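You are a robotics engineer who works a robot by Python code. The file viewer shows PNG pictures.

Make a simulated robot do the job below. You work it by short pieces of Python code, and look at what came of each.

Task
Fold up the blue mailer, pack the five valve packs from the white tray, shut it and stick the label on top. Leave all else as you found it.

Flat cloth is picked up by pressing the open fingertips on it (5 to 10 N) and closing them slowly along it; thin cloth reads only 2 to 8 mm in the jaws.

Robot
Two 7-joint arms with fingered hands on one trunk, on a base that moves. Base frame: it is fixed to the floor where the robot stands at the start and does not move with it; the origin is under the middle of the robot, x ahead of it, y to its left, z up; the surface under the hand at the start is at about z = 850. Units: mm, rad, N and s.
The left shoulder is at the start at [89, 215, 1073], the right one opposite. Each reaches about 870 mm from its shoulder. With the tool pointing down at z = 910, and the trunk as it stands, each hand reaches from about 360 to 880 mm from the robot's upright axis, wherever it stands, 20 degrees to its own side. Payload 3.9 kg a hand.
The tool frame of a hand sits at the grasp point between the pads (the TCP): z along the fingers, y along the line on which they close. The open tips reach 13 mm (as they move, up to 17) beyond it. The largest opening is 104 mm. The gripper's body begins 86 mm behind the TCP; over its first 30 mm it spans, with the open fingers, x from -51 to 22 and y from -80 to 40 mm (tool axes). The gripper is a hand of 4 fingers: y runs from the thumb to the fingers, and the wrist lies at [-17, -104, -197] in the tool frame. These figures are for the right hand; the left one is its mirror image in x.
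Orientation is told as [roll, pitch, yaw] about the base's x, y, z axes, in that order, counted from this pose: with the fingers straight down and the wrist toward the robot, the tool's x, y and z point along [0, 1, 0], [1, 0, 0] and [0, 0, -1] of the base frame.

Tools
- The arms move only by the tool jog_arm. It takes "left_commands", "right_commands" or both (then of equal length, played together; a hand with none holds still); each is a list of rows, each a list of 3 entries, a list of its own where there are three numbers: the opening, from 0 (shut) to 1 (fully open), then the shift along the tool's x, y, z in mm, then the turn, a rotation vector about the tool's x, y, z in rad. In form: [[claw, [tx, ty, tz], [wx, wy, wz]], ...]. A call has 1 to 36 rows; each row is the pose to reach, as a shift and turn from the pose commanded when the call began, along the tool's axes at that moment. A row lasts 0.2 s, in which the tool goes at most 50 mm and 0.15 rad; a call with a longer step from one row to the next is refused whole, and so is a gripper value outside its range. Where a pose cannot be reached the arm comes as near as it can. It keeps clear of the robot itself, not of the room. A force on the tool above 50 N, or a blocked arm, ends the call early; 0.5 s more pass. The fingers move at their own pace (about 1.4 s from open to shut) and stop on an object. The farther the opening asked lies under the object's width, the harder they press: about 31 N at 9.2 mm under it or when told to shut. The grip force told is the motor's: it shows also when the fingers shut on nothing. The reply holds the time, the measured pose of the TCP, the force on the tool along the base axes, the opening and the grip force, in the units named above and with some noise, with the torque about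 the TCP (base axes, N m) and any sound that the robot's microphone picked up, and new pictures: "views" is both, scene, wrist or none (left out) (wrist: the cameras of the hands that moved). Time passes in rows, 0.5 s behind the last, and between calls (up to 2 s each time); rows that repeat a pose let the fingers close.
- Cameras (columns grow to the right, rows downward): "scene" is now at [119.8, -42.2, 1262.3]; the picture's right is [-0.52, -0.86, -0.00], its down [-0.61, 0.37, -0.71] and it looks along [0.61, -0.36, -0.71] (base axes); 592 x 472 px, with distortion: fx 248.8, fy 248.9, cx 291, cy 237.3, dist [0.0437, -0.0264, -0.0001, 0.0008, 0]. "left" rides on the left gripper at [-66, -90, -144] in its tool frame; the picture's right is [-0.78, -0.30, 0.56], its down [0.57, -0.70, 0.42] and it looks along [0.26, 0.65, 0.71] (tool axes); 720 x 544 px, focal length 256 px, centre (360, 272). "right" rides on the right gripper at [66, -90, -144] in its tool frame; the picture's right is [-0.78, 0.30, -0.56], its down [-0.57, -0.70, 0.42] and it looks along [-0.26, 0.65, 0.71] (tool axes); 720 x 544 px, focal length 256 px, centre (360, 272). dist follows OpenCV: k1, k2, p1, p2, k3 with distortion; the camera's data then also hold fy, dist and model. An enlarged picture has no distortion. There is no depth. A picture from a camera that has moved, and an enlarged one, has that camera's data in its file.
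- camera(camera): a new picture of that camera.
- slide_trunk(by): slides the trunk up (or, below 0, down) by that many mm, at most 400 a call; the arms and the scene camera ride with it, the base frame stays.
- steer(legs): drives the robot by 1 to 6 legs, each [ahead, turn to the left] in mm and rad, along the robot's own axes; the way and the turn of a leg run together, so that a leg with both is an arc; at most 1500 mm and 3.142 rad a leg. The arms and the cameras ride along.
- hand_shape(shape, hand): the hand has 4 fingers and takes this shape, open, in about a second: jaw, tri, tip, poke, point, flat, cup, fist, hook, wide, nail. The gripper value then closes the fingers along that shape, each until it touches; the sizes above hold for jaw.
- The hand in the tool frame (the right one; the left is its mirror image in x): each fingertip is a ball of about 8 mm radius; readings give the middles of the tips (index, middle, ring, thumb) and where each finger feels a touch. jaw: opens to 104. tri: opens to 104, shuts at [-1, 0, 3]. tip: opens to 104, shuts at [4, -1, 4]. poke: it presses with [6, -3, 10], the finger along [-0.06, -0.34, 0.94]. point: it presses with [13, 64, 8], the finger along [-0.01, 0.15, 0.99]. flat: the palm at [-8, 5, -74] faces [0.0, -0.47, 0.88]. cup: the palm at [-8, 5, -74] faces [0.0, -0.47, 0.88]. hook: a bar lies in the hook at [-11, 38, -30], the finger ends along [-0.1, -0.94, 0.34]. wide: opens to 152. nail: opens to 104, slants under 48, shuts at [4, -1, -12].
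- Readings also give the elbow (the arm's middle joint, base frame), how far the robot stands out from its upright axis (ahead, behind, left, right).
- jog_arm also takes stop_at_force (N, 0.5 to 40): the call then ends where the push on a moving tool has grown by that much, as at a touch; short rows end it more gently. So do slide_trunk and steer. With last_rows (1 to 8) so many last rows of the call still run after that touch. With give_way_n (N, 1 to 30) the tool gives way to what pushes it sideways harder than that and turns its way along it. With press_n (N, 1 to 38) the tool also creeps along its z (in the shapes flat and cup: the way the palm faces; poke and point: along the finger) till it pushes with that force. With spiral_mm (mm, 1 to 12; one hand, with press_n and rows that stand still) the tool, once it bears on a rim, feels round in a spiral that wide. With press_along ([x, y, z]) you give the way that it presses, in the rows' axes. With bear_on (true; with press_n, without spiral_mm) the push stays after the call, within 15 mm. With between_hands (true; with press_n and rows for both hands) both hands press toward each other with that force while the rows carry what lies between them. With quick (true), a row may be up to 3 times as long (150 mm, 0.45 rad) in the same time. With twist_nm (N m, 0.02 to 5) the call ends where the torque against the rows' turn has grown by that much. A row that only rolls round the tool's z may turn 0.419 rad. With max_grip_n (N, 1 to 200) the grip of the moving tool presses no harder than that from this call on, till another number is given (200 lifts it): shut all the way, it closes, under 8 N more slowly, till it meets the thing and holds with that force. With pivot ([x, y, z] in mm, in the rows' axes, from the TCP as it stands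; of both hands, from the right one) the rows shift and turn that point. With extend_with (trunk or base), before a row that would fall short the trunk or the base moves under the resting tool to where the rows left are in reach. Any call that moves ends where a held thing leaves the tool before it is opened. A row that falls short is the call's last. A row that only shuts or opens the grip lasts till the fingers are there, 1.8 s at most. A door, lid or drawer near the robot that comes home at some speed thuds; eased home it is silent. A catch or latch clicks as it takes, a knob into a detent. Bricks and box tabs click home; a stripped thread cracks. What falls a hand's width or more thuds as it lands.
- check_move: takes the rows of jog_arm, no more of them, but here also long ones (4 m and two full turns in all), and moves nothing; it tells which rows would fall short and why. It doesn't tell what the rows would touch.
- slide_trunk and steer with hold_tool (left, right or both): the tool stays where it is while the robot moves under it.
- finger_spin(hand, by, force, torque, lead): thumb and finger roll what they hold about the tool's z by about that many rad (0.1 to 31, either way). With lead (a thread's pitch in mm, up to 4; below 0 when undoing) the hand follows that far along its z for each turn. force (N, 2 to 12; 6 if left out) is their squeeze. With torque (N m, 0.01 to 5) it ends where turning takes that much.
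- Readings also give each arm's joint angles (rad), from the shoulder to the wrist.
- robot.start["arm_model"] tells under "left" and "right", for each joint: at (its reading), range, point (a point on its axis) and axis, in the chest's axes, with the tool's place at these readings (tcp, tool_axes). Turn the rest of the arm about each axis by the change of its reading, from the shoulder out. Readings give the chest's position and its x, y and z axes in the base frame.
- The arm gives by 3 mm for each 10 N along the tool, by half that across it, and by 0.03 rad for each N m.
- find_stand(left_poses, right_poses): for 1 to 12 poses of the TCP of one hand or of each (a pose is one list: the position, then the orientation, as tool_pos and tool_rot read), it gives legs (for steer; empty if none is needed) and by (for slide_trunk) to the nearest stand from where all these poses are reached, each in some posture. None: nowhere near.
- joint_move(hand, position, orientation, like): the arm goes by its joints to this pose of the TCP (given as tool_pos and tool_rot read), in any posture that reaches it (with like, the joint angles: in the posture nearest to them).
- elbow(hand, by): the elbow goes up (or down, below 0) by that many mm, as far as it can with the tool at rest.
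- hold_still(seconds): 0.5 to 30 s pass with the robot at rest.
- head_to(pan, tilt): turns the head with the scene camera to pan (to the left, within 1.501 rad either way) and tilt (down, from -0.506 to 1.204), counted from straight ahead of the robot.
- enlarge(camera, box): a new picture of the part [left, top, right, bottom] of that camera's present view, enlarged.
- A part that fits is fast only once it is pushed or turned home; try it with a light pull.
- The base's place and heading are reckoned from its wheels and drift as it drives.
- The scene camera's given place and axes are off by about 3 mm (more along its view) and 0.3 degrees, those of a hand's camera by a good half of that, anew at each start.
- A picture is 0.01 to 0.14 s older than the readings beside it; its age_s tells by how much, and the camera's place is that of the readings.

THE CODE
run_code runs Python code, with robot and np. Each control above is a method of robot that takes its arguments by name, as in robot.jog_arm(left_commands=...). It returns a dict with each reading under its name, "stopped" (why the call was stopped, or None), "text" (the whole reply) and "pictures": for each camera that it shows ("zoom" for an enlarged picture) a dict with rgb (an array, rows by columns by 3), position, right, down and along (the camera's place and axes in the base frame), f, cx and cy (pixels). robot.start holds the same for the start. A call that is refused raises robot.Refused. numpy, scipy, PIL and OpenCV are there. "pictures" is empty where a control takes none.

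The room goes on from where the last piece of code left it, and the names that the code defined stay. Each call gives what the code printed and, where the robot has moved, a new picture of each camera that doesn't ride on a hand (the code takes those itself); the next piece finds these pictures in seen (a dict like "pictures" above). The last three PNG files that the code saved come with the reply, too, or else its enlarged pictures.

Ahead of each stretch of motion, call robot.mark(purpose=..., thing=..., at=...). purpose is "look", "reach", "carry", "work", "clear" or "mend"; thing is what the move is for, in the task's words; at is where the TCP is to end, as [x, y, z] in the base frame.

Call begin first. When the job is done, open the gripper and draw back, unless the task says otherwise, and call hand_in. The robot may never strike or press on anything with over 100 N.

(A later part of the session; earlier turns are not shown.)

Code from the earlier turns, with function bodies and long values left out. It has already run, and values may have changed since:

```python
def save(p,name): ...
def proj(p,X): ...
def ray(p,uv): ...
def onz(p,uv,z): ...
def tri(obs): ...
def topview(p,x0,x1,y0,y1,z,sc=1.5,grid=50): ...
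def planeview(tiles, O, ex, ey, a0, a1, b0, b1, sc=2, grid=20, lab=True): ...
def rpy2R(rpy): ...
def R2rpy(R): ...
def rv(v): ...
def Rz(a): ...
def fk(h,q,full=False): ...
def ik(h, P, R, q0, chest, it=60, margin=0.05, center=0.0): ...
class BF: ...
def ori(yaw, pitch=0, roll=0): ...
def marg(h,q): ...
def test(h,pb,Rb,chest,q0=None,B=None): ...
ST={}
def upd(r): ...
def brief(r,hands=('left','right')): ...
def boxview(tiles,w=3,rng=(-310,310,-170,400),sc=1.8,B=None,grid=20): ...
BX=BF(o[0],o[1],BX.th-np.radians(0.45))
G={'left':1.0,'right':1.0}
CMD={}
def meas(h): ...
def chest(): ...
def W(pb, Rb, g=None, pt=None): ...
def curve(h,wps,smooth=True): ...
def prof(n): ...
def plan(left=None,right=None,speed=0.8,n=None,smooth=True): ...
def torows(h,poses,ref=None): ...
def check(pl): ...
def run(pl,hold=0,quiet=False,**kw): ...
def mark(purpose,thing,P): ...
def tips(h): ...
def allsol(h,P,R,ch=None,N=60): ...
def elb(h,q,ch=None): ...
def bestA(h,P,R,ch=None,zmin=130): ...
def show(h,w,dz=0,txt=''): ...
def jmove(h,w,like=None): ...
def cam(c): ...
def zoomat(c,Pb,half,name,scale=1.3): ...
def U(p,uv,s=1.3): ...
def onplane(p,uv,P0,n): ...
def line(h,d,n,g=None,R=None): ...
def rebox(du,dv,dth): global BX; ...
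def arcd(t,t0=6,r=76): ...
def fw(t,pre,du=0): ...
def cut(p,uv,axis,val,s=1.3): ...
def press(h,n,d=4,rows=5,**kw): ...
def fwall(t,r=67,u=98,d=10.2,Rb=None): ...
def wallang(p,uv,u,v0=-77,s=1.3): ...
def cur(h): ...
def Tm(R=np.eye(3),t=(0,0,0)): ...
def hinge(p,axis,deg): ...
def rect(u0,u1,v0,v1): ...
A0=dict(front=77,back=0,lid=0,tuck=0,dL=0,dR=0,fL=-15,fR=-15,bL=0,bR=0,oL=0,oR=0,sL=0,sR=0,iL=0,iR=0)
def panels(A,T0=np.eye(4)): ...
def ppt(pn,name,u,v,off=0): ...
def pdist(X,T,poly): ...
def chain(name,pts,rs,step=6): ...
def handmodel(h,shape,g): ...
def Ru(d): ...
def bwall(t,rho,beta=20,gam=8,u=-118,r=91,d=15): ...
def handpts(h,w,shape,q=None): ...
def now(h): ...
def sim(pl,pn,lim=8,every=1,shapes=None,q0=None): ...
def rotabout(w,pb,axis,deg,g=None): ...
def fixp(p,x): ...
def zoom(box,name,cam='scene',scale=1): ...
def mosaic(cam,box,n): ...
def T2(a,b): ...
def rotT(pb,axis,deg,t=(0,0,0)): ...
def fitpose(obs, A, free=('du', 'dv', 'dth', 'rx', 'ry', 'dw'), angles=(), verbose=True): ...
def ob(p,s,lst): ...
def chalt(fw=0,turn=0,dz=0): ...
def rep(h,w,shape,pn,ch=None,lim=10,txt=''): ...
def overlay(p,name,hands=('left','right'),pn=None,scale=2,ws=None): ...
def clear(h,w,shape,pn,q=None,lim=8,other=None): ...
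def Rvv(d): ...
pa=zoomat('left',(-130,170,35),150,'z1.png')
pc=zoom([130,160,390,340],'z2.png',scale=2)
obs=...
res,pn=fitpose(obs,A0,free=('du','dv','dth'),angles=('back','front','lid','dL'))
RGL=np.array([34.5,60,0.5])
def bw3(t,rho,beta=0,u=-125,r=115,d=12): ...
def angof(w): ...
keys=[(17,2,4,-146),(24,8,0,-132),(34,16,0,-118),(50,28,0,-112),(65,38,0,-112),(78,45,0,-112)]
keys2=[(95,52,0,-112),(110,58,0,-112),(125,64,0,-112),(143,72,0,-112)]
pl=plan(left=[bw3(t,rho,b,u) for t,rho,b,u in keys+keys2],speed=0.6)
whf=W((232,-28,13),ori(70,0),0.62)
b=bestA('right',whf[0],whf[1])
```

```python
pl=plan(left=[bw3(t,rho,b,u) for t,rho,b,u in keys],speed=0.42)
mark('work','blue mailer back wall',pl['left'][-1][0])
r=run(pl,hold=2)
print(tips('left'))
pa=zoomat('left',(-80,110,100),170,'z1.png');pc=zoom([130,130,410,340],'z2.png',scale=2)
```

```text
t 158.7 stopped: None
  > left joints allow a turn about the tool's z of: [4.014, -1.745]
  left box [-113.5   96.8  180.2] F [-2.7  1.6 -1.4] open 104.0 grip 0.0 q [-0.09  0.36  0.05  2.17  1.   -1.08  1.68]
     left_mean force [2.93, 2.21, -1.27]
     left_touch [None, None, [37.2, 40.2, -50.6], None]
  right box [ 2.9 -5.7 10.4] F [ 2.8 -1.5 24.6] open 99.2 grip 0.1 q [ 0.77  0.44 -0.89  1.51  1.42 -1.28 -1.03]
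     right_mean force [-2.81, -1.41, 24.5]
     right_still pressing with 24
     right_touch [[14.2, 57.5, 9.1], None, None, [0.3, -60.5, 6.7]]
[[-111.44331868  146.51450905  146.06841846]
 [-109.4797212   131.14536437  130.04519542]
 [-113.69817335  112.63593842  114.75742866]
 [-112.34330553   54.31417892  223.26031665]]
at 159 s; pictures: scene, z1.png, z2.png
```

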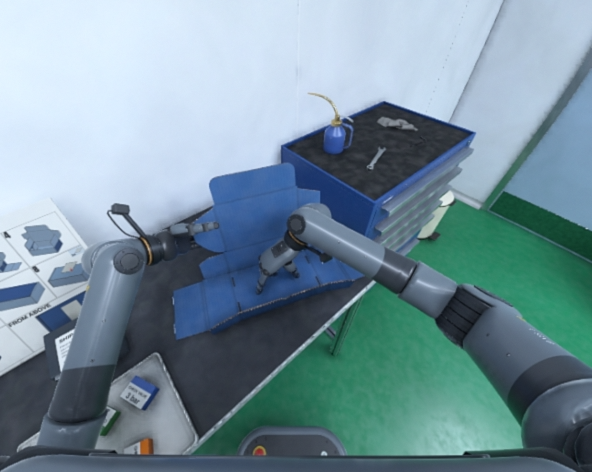

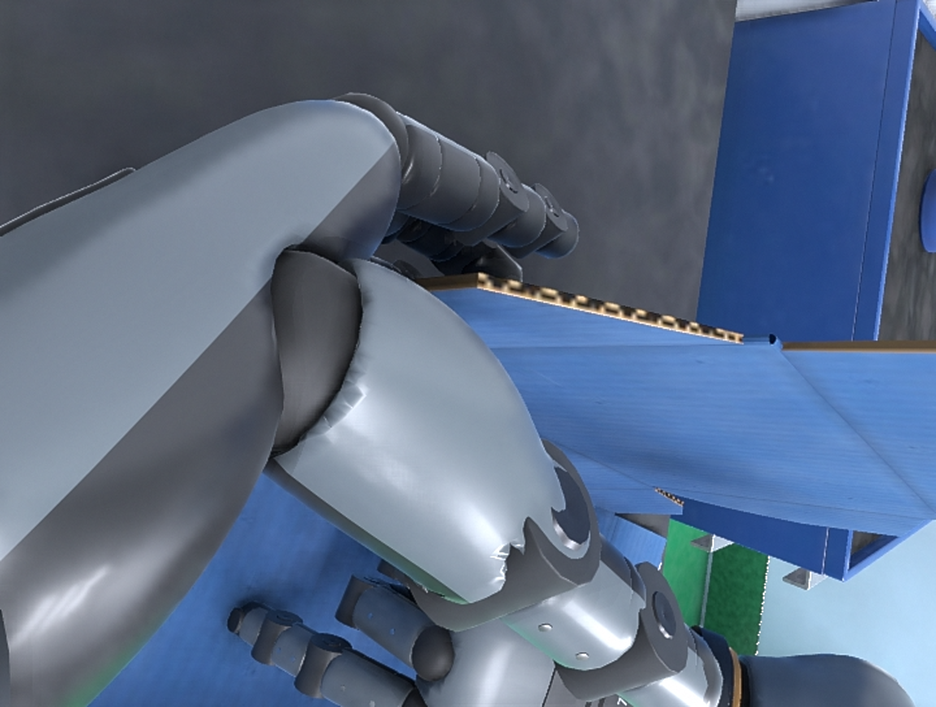

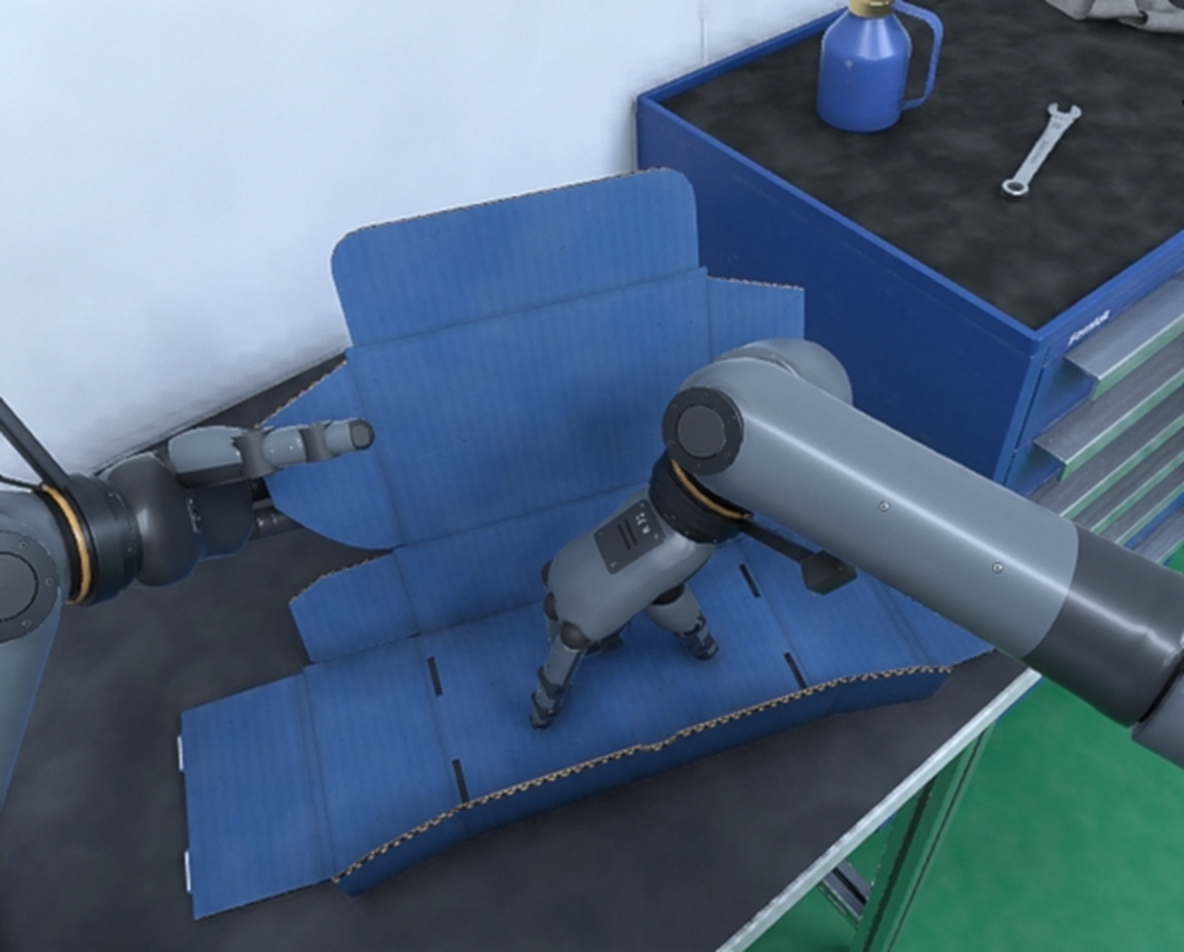

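```python
obs=ob(pc,2,[((181,713),'iL',(-278,71.5),1.5),((196,917),'iL',(-278,-71.5),1.5),((430,657),'base',(-115,56.7),1.5),((466,802),'base',(-115,-56.7),1.5),((740,564),'base',(115,56.7),1.5),((803,686),'base',(115,-56.7),1.5),((704,267),'lid',(110.5,304),1.5),((346,350),'lid',(-110.5,304),1.5),((393,549),'lid',(-110.5,156),1.5),((462,805),'front',(-118.5,-153),0),((803,288),'dR',(176,274),1.5),((290,602),'bL',(-191,135),1.5)])+ob(pa,1.3,[((481,281),'dL',(-176,274),0),((772,341),'lid',(-110.5,304),0)])
res,pn=fitpose(obs,A0,free=('du','dv','dth'),angles=('back','front','lid','dL'))
rebox(res['du'],res['dv'],res['dth'])
whf=W((247,0,19),ori(15,1),1.0)
PR,RR=meas('right')
plR=plan(right=[(PR+[0,0,14],RR,1.0),W((110,-4,30),ori(72,1),1.0),W((235,0,30),ori(20,1),1.0),whf],speed=0.9)
plL=plan(left=[bw3(t,rho,0,-112) for t,rho in [(60,35),(38,20)]],speed=0.6)
nL,nR=len(plL['left']),len(plR['right'])
pl={'left':plL['left']+[plL['left'][-1]]*(nR-1),'right':[(*cur('right'),1.0)]*(nL-1)+plR['right']}
print(BX.inv(cur('right')[0]),BX.inv(cur('left')[0]))
sim({'right':plR['right']},panels(dict(A0,back=36,lid=5)),lim=6);check(pl)
```

```text
{'du': -0.17, 'dv': 1.54, 'dth': 0.1, 'back': 75.88, 'front': 76.83, 'lid': 3.52, 'dL': 11.04} res [-0.6 -0.3 -0.6  1.3 -0.4 -0.8  0.7 -0.  -0.9 -2.   0.8  0.8  0.7  0.
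 -0.9  0.8  7.1 -2.6 -3.1  0.8 -1.1 -0.7 -1.2  1.6 -0.8 -0.1 -0.  -0.1]
BX [ 517.04478214 -333.27517861  850.        ] -17.990000000000002
[ 3.01714294 -7.26827744 10.4       ] [-112.16738004   93.2723037   178.31362462]
12 r iR/thumb0:4 iR/index0:6  [ 0.46  0.91 -0.75  1.77  0.88 -0.84  0.16]
rows [20, 20]
every row is in reach
left fingertips at the last pose, as now bent (base frame): [[760.0, -299.0, 929.0], [739.0, -293.0, 920.0], [719.0, -282.0, 914.0], [712.0, -281.0, 1038.0]]
right fingertips at the last pose, as now bent (base frame): [[498.0, -559.0, 854.0], [436.0, -580.0, 903.0], [432.0, -599.0, 912.0], [381.0, -566.0, 855.0]]
at 159 s; pictures: scene
```

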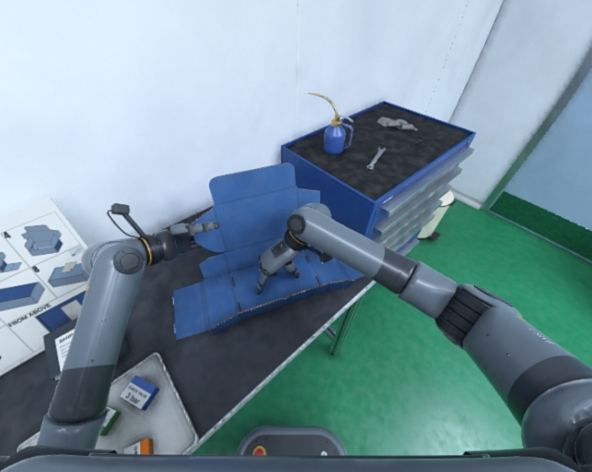

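```python
import re,ast
def _tipsat(h,sh):
    t=robot.check_move(**{h+'_commands':[[G[h],sh,[0,0,0]]]})['text']
    m=re.search(h+r' fingertips at the last pose.*?: (\[\[.*?\]\])',t);return np.array(ast.literal_eval(m.group(1)))
def cmdpose(h):
    a=_tipsat(h,[0,0,0]);x=(_tipsat(h,[600,0,0])-a).mean(0);y=(_tipsat(h,[0,600,0])-a).mean(0)
    M=np.array([x/600,y/600,np.cross(x,y)/360000]).T;u_,_,vt=np.linalg.svd(M);R=u_@vt
    return a.mean(0)-R@np.array(ST[h+'_fingertips']).mean(0),R,np.linalg.norm(x),np.linalg.norm(y)
for h in('left','right'):
    P,R,nx,ny=cmdpose(h);print(h,np.round(BX.inv(P),1),np.round(R2rpy(R),3),ST[h+'_tool_rot'],nx,ny,np.round(BX.inv(meas(h)[0]),1))
```

```text
left [-110.9   96.2  178.4] [-1.571  0.794 -0.316] [-1.569, 0.792, -0.309] 599.9681762393735 600.1092088111963 [-113.2   95.5  180.2]
right [ 3.7 -8.4 -0.7] [ 0.002 -0.015  1.263] [-0.005, -0.015, 1.257] 600.0192184422095 600.2521345234851 [ 3.  -7.3 10.4]
at 159 s; pictures: scene
```

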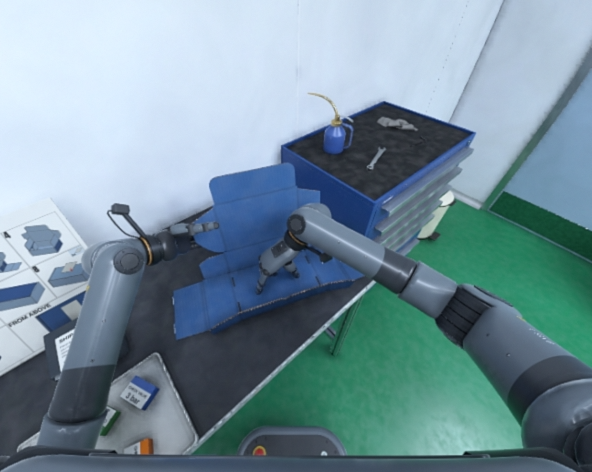

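```python
def cur(h):
    if CMD.get(h) is None: CMD[h]=cmdpose(h)[:2]
    return CMD[h]
_run=run
def run(pl,*a,**kw):
    r=_run(pl,*a,**kw)
    for h in('left','right'):
        if h+'_still pressing with' in r: CMD[h]=None
    return r
CMD['left']=CMD['right']=None
plR=plan(right=[(PR+[0,0,12],RR,1.0),W((110,-4,30),ori(72,1),1.0),W((235,0,28),ori(20,1),1.0),W((247,0,16),ori(15,1),1.0)],speed=0.9)
plL=plan(left=[bw3(t,rho,0,-112) for t,rho in [(60,35),(37,20)]],speed=0.6)
nL,nR=len(plL['left']),len(plR['right'])
pl={'left':plL['left']+[plL['left'][-1]]*(nR-1),'right':[(*cur('right'),1.0)]*(nL-1)+plR['right']}
mark('reach','blue mailer (hold it by the right flap)',pl['right'][-1][0])
r=run(pl)
r=press('right',22,d=7,rows=4)
print(tips('right')[[0,3]])
pa=zoomat('left',(-80,140,70),170,'z1.png');pc=zoom([130,130,410,340],'z2.png',scale=2)
```

```text
t 163.2 stopped: None
  > left joints allow a turn about the tool's z of: [2.443, -1.396]
  > right joints allow a turn about the tool's z of: [3.316, -2.967]
  left box [-113.   189.1  128.9] F [-0.9 -0.4 -0.1] open 104.0 grip 0.1 q [ 0.26  0.44  0.08  1.66  1.18 -1.29  1.84]
     left_touch [[-8.7, 27.1, -57.9], None, None, None]
  right box [247.8  -0.6  14.2] F [-0.4 -0.8 -0.9] open 103.9 grip 0.0 q [ 0.36  0.77 -0.58  1.76  0.81 -0.95  0.04]
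t 164.5 stopped: None
  > right joints allow a turn about the tool's z of: [3.316, -2.094]
  left box [-113.7  188.3  129.3] F [-0.3  0.   0.2] open 101.7 grip 0.1 q [ 0.26  0.43  0.08  1.66  1.18 -1.29  1.84]
     left_mean force [0.21, 0.05, -0.85]
     left_touch [[-10.4, 28.5, -57.4], None, None, None]
  right box [246.6   3.8  11.3] F [ 1.2  0.1 22.3] open 102.5 grip 0.0 q [ 0.37  0.75 -0.59  1.74  0.81 -0.94  0.03]
     right_mean force [-0.3, -0.38, 21.32]
     right_still pressing with 22
     right_touch [[11.7, 56.1, 7.9], None, None, [-1.0, -61.9, 5.5]]
[[220.08544278  55.86765918   9.47942852]
 [263.78667183 -55.877575    10.48700857]]
at 164 s; pictures: scene, z1.png, z2.png
```

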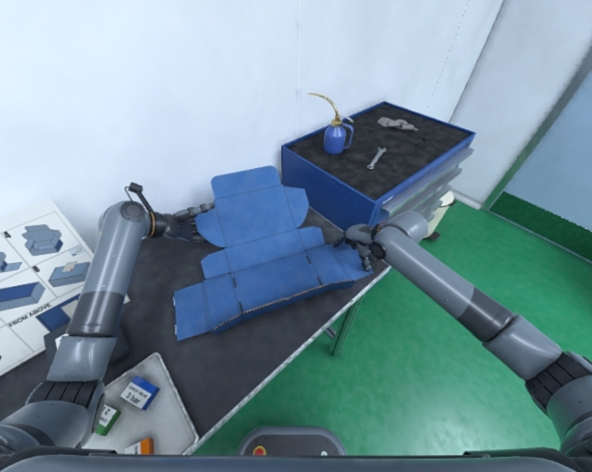

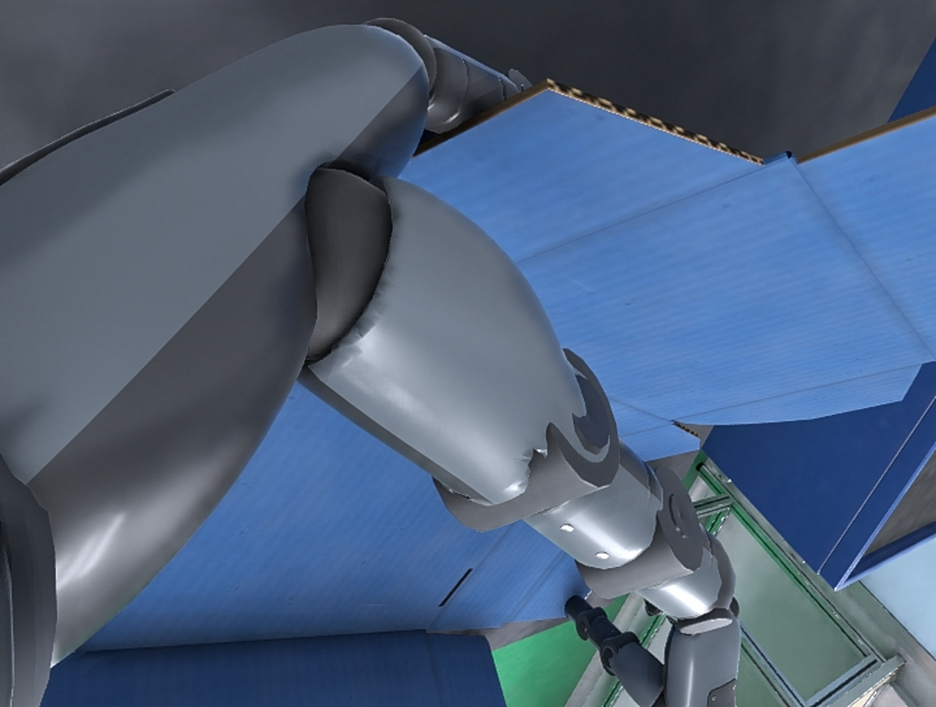

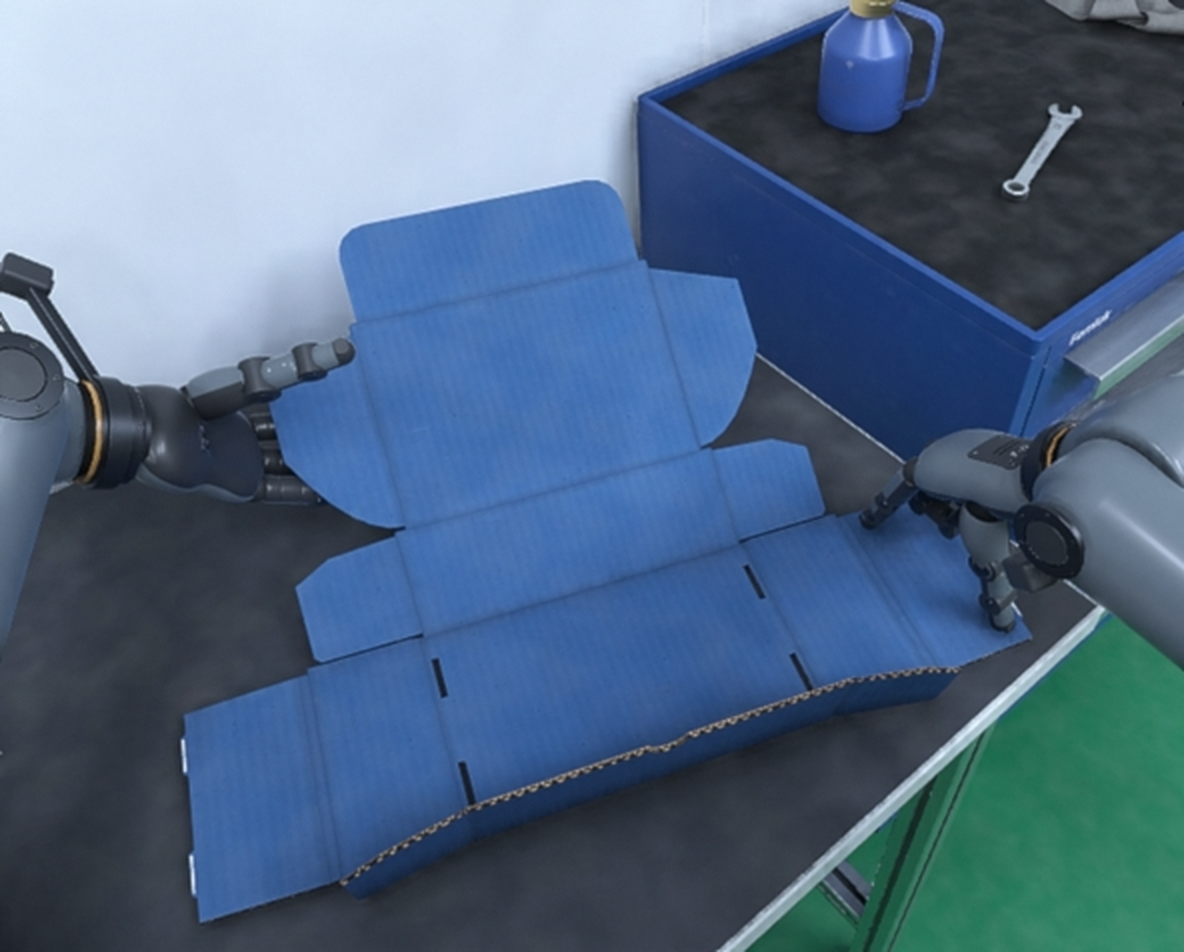

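```python
rebox(1.5,-1,0)
keys=[(50,28),(65,38),(80,46),(95,53),(110,60),(125,68)]
pl=plan(left=[bw3(t,rho,0,-112) for t,rho in keys],speed=0.5);check(pl)
mark('work','blue mailer back wall',pl['left'][-1][0])
r=run(pl,hold=2)
print(tips('left'))
pa=zoomat('left',(-60,20,70),170,'z1.png');pc=zoom([130,130,410,340],'z2.png',scale=2);pb=zoomat('right',(60,20,60),170,'z3.png')
```

```text
BX [ 515.6303952  -334.39299326  850.        ] -17.990000000000002
rows [14]
every row is in reach
left fingertips at the last pose, as now bent (base frame): [[585.0, -242.0, 996.0], [577.0, -240.0, 974.0], [570.0, -234.0, 952.0], [475.0, -204.0, 1030.0]]
t 168.2 stopped: None
  > left joints allow a turn about the tool's z of: [0.349, -2.793]
  left box [-115.9  -21.7  157.2] F [-1.3  1.1 -0.5] open 103.9 grip 0.0 q [-0.56  0.28 -0.11  2.43  0.98 -0.66  1.14]
     left_mean force [1.98, 0.79, 0.17]
     left_touch [None, None, [39.8, 54.7, 0.7], None]
  right box [244.6   2.3  10.2] F [ 0.  -1.4 22.2] open 91.7 grip 0.2 q [ 0.37  0.76 -0.6   1.73  0.82 -0.94  0.02]
     right_mean force [-2.74, 0.95, 21.95]
     right_still pressing with 22
     right_touch [[12.1, 59.1, 8.1], None, None, [1.2, -63.1, 6.3]]
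[[-113.76278177   37.50578992  145.63992142]
 [-111.92297412   29.77363428  124.8159238 ]
 [-116.17873511   19.69165802  102.79928797]
 [-114.62746909  -77.78640599  179.80513587]]
at 171 s; pictures: scene, z1.png, z2.png, z3.png
```

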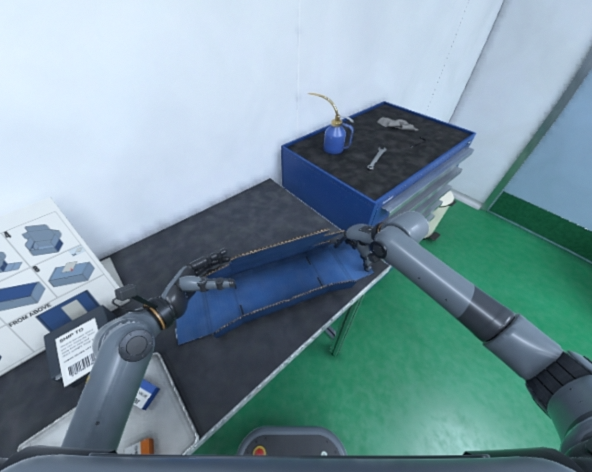

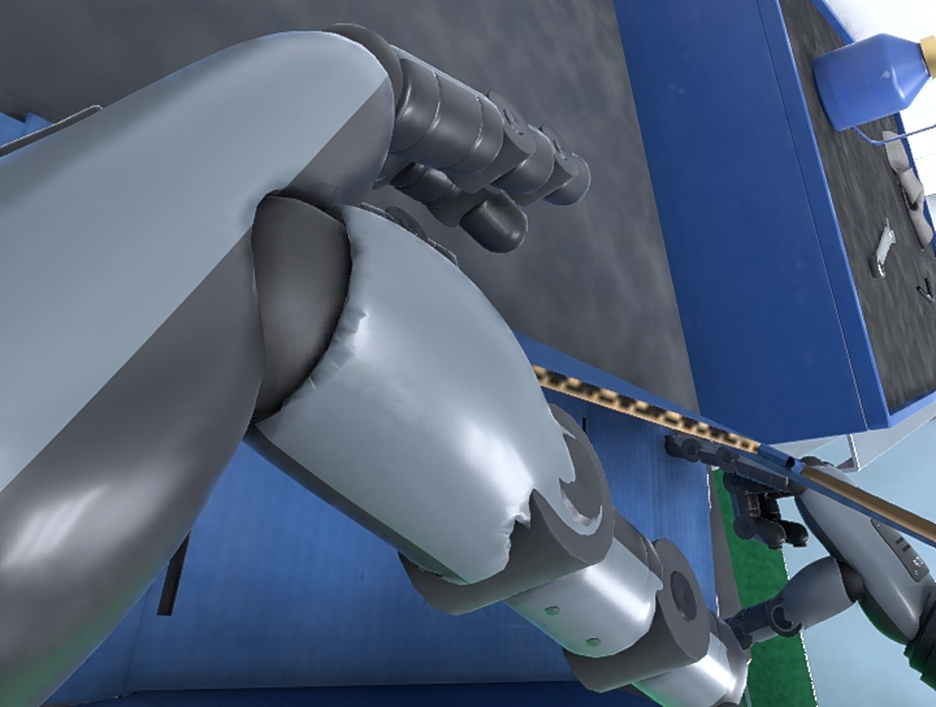

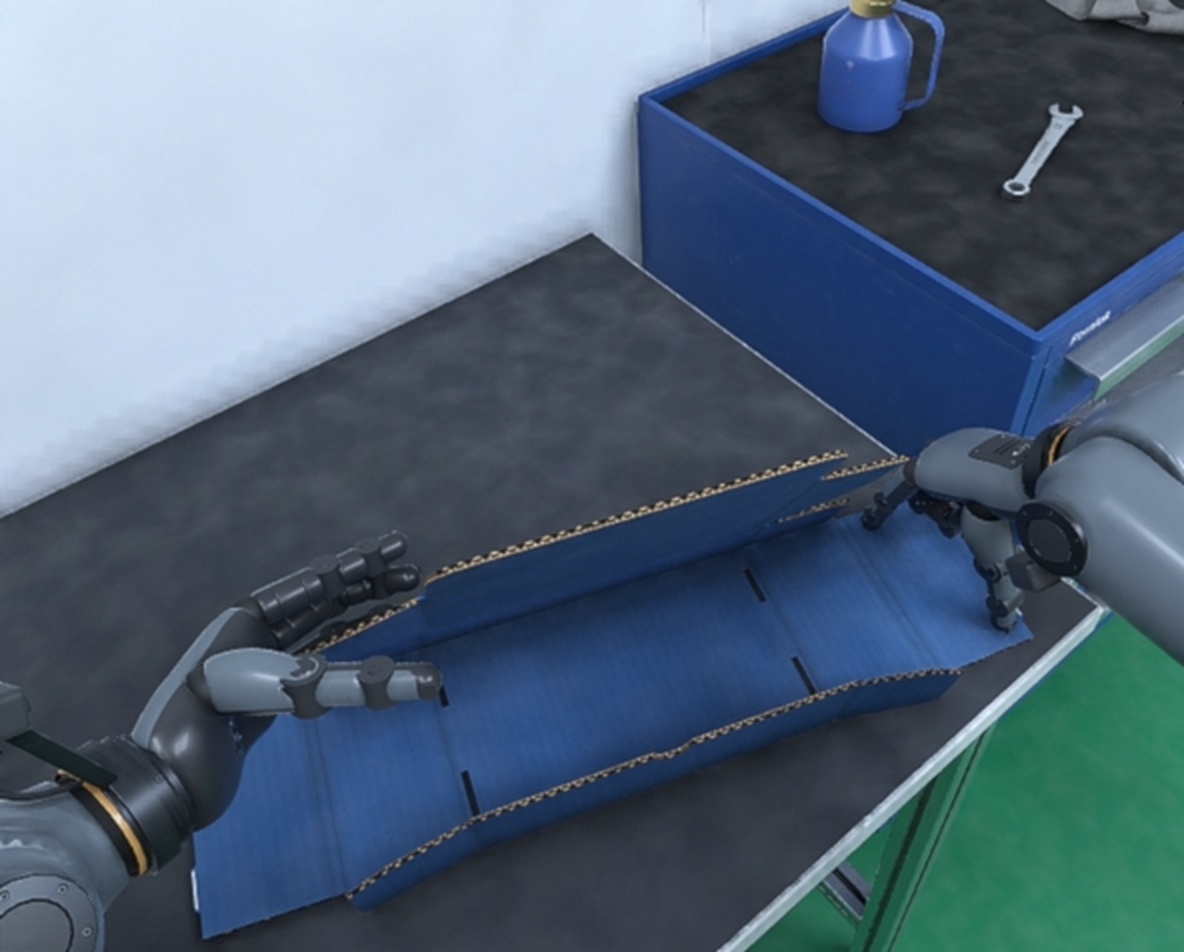

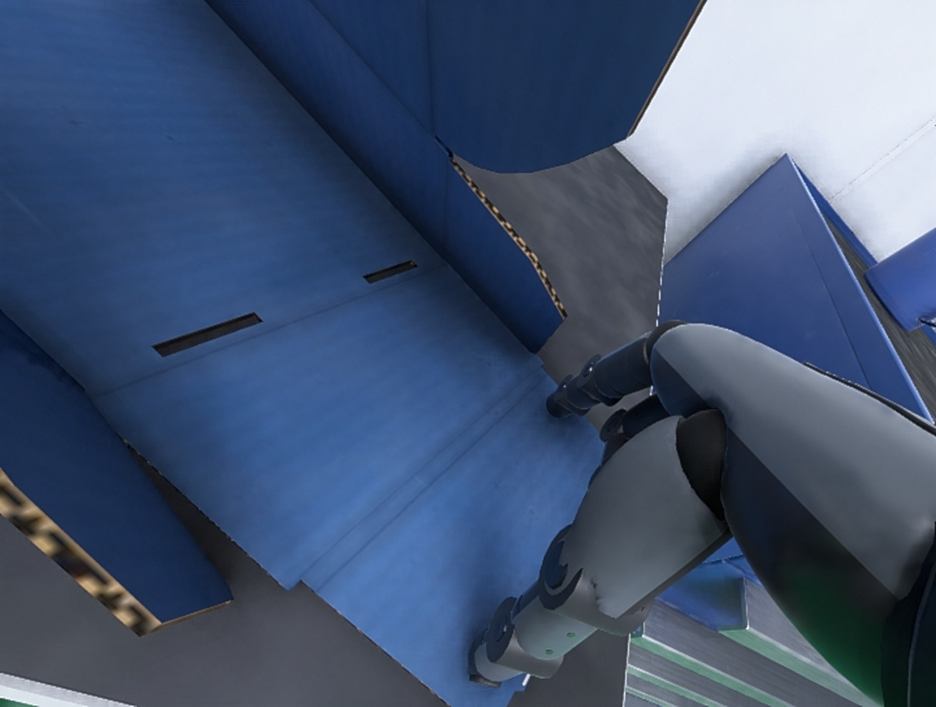

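```python
rebox(1.5,-3,0.6)
keys=[(134,73),(143,78),(153,84)]
pl=plan(left=[bw3(t,rho,0,-110,r=110) for t,rho in keys],speed=0.3);check(pl)
sim(pl,panels(dict(A0,back=146,lid=8,bL=-25,bR=-25)),lim=4,every=20)
print(clear('right',(*meas('right'),1.0),'nail',panels(dict(A0,back=146,lid=10,bL=-25,bR=-25)),lim=20))
```

```text
BX [ 512.3137874  -334.89310592  850.        ] -17.39
rows [9]
every row is in reach
left fingertips at the last pose, as now bent (base frame): [[533.0, -229.0, 958.0], [531.0, -229.0, 935.0], [529.0, -225.0, 912.0], [419.0, -191.0, 959.0]]
8 l dL/ring:-12 lid/ring:-7 tuck/thumb0:-4 lid/thumb0:-0  [-0.58  0.81 -0.49  2.31  0.99  0.16  1.01]
iR/thumb0:-4 iR/index0:-3 table/thumb0:-1 table/index0:-0 sR/index0:5 oR/index0:11 iR/index1:15
at 173 s; pictures: scene
```

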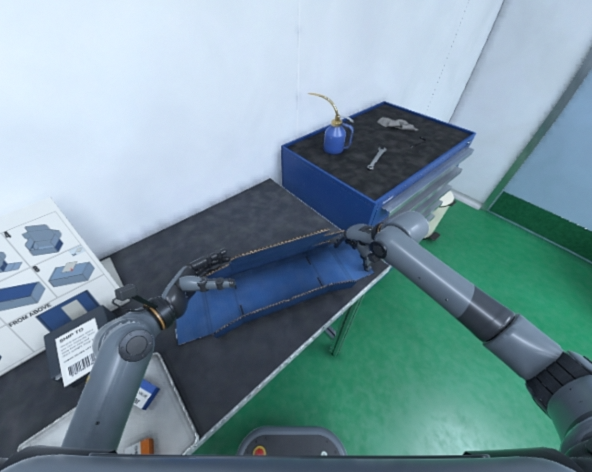

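```python
keys=[(134,75),(143,81),(153,86)]
pl=plan(left=[bw3(t,rho,0,-110,r=110) for t,rho in keys],speed=0.25)
sim(pl,{},lim=10,every=20)
mark('work','blue mailer back wall',pl['left'][-1][0])
r=run(pl,stop_at_force=4)
print(tips('left'))
pc=zoom([130,130,410,340],'z2.png',scale=2);pb=zoomat('right',(60,20,60),170,'z3.png')
```

```text
10 l tray/wrist:-1 tray/fore:-1  [-0.58  0.8  -0.52  2.28  0.87  0.21  1.09]
t 176.4 stopped: stopped in row 9 (left hand): the force on the tool changed by as much as was asked; the commanded pose now lies on the row's line, as far along as the tool got
  > left joints allow a turn about the tool's z of: [0.0, 0.0]
  > stopped in row 9 (left hand): the force on the tool changed by as much as was asked; the commanded pose now lies on the row's line, as far along as the tool got
  left box [-112.   -62.2  118.3] F [-1.1  1.9  2.6] open 103.9 grip 0.0 q [-0.69  0.44 -0.19  2.37  1.53 -0.31  0.4 ]
     left_touch [None, None, [39.8, 57.8, 0.6], None]
  right box [242.7   5.3  11.1] F [ 0.6 -0.2 22.9] open 90.2 grip 0.0 q [ 0.37  0.76 -0.59  1.74  0.82 -0.93  0.02]
     right_still pressing with 22
     right_touch [[12.8, 56.2, 8.7], None, None, [3.1, -68.2, 7.1]]
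[[-109.61112829   -2.10951289  122.70474388]
 [-107.77219078   -4.1047604   100.58128809]
 [-112.23933805   -7.27519076   76.196806  ]
 [-111.08136082 -122.32219427  125.35986197]]
at 178 s; pictures: scene, z2.png, z3.png
```

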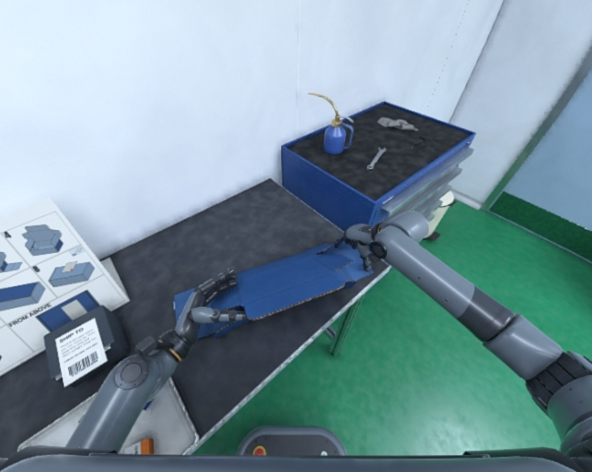

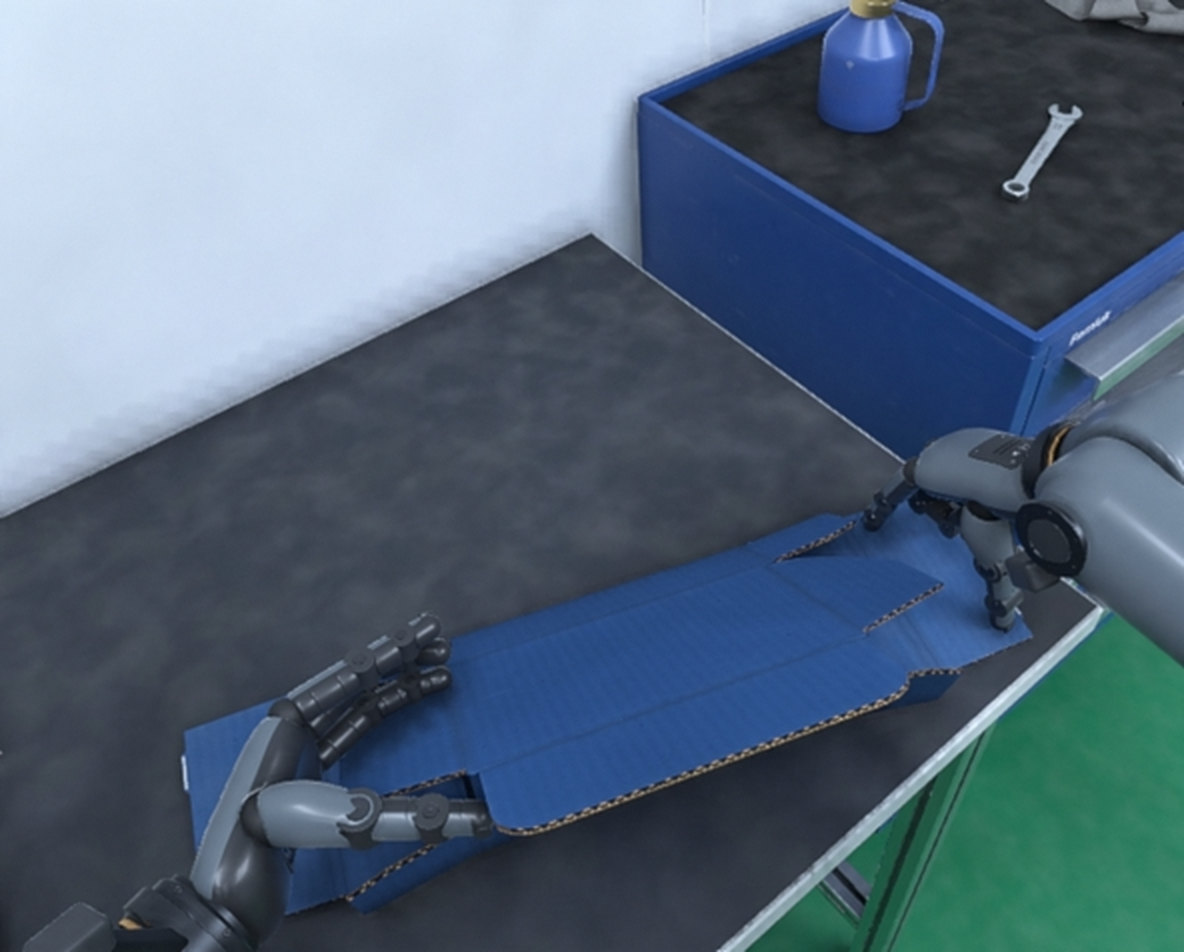

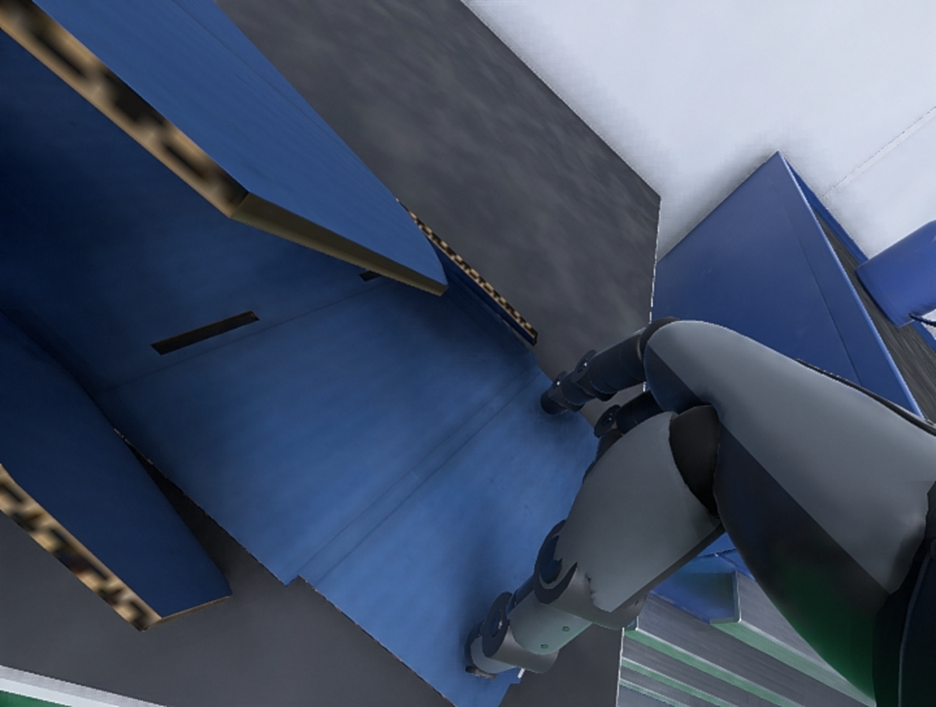

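```python
obs=ob(pc,2,[((185,732),'iL',(-278,71.5),1.5),((1031,636),'iR',(278,-71.5),1.5),((866,630),'lid',(110.5,297),-1.5),((942,584),'dR',(176,274),-1.5),((779,560),'lid',(110.5,156),-1.5),((465,772),'lid',(-110.5,297),-1.5),((748,543),'back',(118.5,77),-1.5),((452,637),'back',(-110,77),-1.5)][:-1])+ob(pb,1.3,[((248,193),'dR',(176,274),-1.5),((447,285),'dR',(176,219),-1.5),((153,346),'base',(113,-56.7),1.5),((258,320),'base',(117.5,-25),1.5),((287,584),'oR',(197.5,-78.5),1.5),((537,333),'bR',(191,135),-1.5)])
res,pn=fitpose(obs,dict(A0,back=138,lid=10),free=('du','dv','dth'),angles=('back','lid','bR'))
```

```text
{'du': 0.2, 'dv': -7.41, 'dth': 0.23, 'back': 135.95, 'lid': 9.53, 'bR': -4.3} res [ 1.1 -0.8  4.7  2.  -0.9  0.9  2.4  0.2 -7.8  2.3  2.5 -1.8 -5.3  3.7
  0.4  0.4  0.9  0.2  1.   0.5  1.9  1.1 -0.5 -0.4  0.6  0.5]
at 178 s; pictures: none, as the robot has not moved
```

```python
rebox(0,-5.5,0.2)
r=run(line('left',(0,-1,-11),6),stop_at_force=4.5)
print(tips('left')[2])
keys=[(135,75),(115,62),(95,52),(75,42),(58,36)]
pl=plan(left=[bw3(t,rho,0,-114,r=112) for t,rho in keys],speed=0.6);sim(pl,{},lim=5);check(pl)
```

```text
BX [ 507.06517861 -333.24929759  850.        ] -17.189999999999998
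t 182.1 stopped: stopped in row 6 (left hand): the force on the tool changed by as much as was asked; the commanded pose now lies on the row's line, as far along as the tool got
  > left joints allow a turn about the tool's z of: [0.0, 0.0]
  > stopped in row 6 (left hand): the force on the tool changed by as much as was asked; the commanded pose now lies on the row's line, as far along as the tool got
  left box [-111.7  -55.8  114. ] F [0.7 0.5 2.2] open 103.9 grip 0.0 q [-0.68  0.44 -0.19  2.35  1.56 -0.32  0.38]
     left_touch [None, None, [40.2, 57.8, 0.9], None]
  right box [242.8   9.9  11.1] F [ 0.4  0.2 22.8] open 90.2 grip 0.1 q [ 0.37  0.76 -0.59  1.73  0.82 -0.93  0.02]
     right_still pressing with 22
     right_touch [[13.1, 56.5, 9.1], None, None, [3.2, -68.1, 6.8]]
[-111.94970887   -0.66891113   72.06209323]
11 l   [ 0.01  0.49  0.01  2.01  1.1  -1.06  1.81]
rows [12]
every row is in reach
left fingertips at the last pose, as now bent (base frame): [[715.0, -281.0, 968.0], [698.0, -276.0, 954.0], [680.0, -267.0, 940.0], [639.0, -255.0, 1058.0]]
at 183 s; pictures: scene
```

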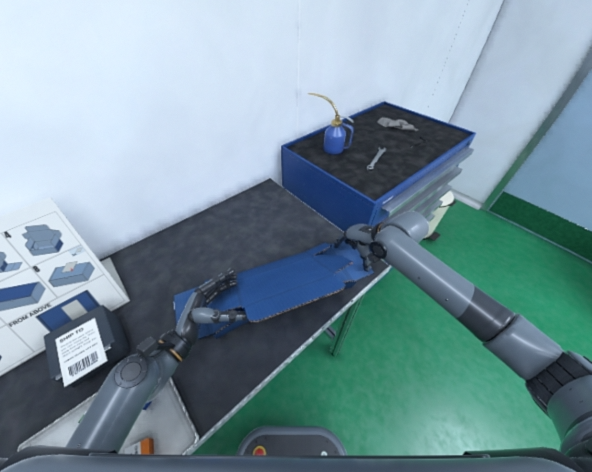

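```python
keys=[(135,75,-114),(115,62,-116),(95,52,-120),(78,44,-130),(66,38,-150)]
Lw=[bw3(t,rho,0,u,r=112) for t,rho,u in keys]+[W((-215,130,100),Ru(34)@ori(90,-75),1.0,pt=RGL)]
pl=plan(left=Lw,speed=0.6);sim(pl,{},lim=5);check(pl)
mark('clear','blue mailer back wall',pl['left'][-1][0])
r=run(pl,hold=1)
pc=zoom([130,130,410,340],'z2.png',scale=2);pb=zoomat('right',(60,40,70),190,'z3.png')
```

```text
14 l   [-0.13  0.6   0.12  2.2   0.95 -1.21  1.99]
rows [15]
every row is in reach
left fingertips at the last pose, as now bent (base frame): [[730.0, -180.0, 976.0], [713.0, -175.0, 962.0], [694.0, -165.0, 950.0], [650.0, -186.0, 1066.0]]
t 190.2 stopped: None
  > left joints allow a turn about the tool's z of: [1.047, -1.396]
  left box [-197.7  125.1  167.1] F [-0.1 -0.3  0. ] open 103.9 grip 0.1 q [-0.12  0.52  0.14  2.2   0.91 -1.26  1.96]
  right box [242.8  10.   11.2] F [ 0.6 -0.6 23.3] open 90.1 grip 0.0 q [ 0.37  0.76 -0.59  1.74  0.82 -0.93  0.02]
     right_still pressing with 22
     right_touch [[14.3, 54.9, 10.1], None, None, [2.7, -67.7, 7.2]]
at 192 s; pictures: scene, z2.png, z3.png
```

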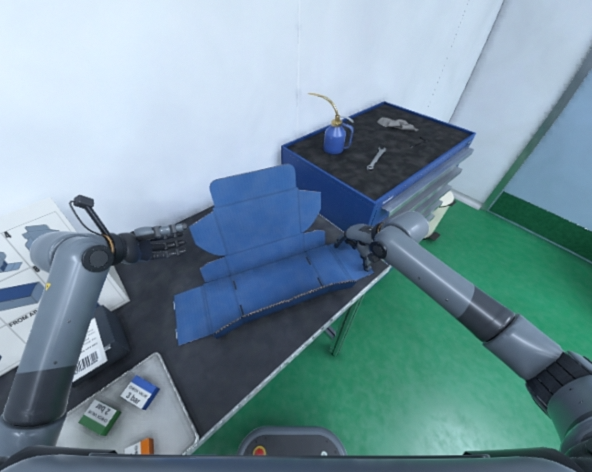

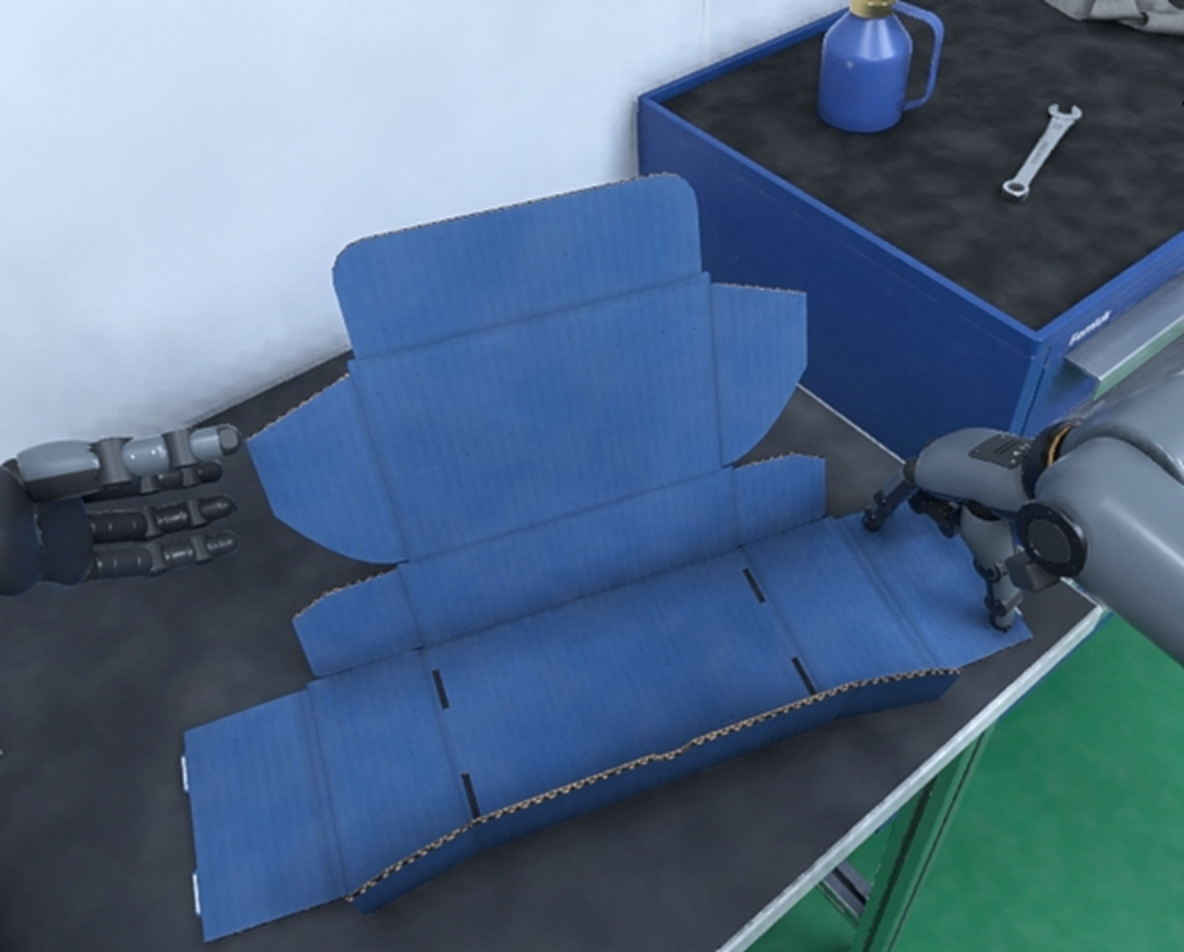

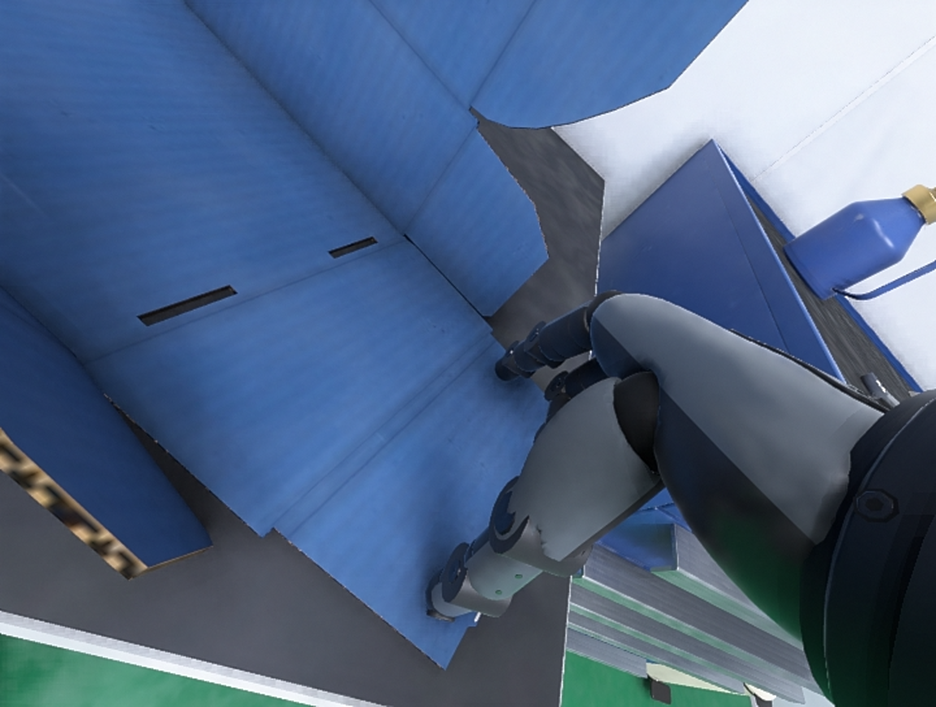

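```python
obs=ob(pc,2,[((185,732),'iL',(-278,71.5),1.5),((205,941),'iL',(-278,-71.5),1.5),((1031,636),'iR',(278,-71.5),1.5),((435,670),'base',(-115,56.7),1.5),((478,817),'base',(-115,-56.7),1.5),((746,569),'base',(115,56.7),1.5),((812,692),'base',(115,-56.7),1.5),((708,272),'lid',(110.5,304),1.5),((350,361),'lid',(-110.5,304),1.5),((409,562),'lid',(-110.5,156),1.5),((474,821),'front',(-118.5,-153),0),((806,293),'dR',(176,274),1.5),((247,440),'dL',(-176,274),1.5),((293,620),'bL',(-191,135),1.5),((825,459),'bR',(191,135),1.5),((349,898),'fL',(-191,-135),0),((959,672),'fR',(191,-135),0)])+ob(pb,1.3,[((472,107),'lid',(110.5,156),1.5),((669,88),'dR',(176,219),1.5),((138,317),'base',(113,-56.7),1.5),((237,292),'base',(117.5,-25),1.5),((264,535),'oR',(197.5,-78.5),1.5),((548,257),'bR',(191,135),1.5),((445,668),'iR',(278,-71.5),1.5)])
res,pn=fitpose(obs,dict(A0,back=68,lid=3),free=('du','dv','dth'),angles=('back','lid','front','bR','bL','fL','fR','dL','dR'))
rebox(res['du'],res['dv'],res['dth'])
for k in('back','lid','front','bR','bL','fL','fR','dL','dR'):A0[k]=float(res[k])
```

```text
{'du': -1.05, 'dv': -1.03, 'dth': 0.2, 'back': 77.63, 'lid': -1.1, 'front': 77.88, 'bR': -2.47, 'bL': -1.89, 'fL': -9.51, 'fR': -9.12, 'dL': 4.4, 'dR': 2.33} res [-0.5 -0.4 -0.2  0.8  2.8  1.   0.8 -0.1  0.   0.6 -0.3  0.5  1.8  2.8
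  0.3 -0.1 -0.8 -0.2  0.7 -0.9 -2.6  0.5  0.4  0.1  0.5 -0.2  0.  -0.
 -0.1 -0.3 -0.8  0.3  2.3 -0.8 -1.6  0.3 -2.4  0.4  2.3 -0.6  1.9  0.5
 -0.3 -2.1 -0.3  0.6 -0.8 -2.1]
BX [ 506.39150714 -331.94179358  850.        ] -16.99
at 192 s; pictures: none, as the robot has not moved
```

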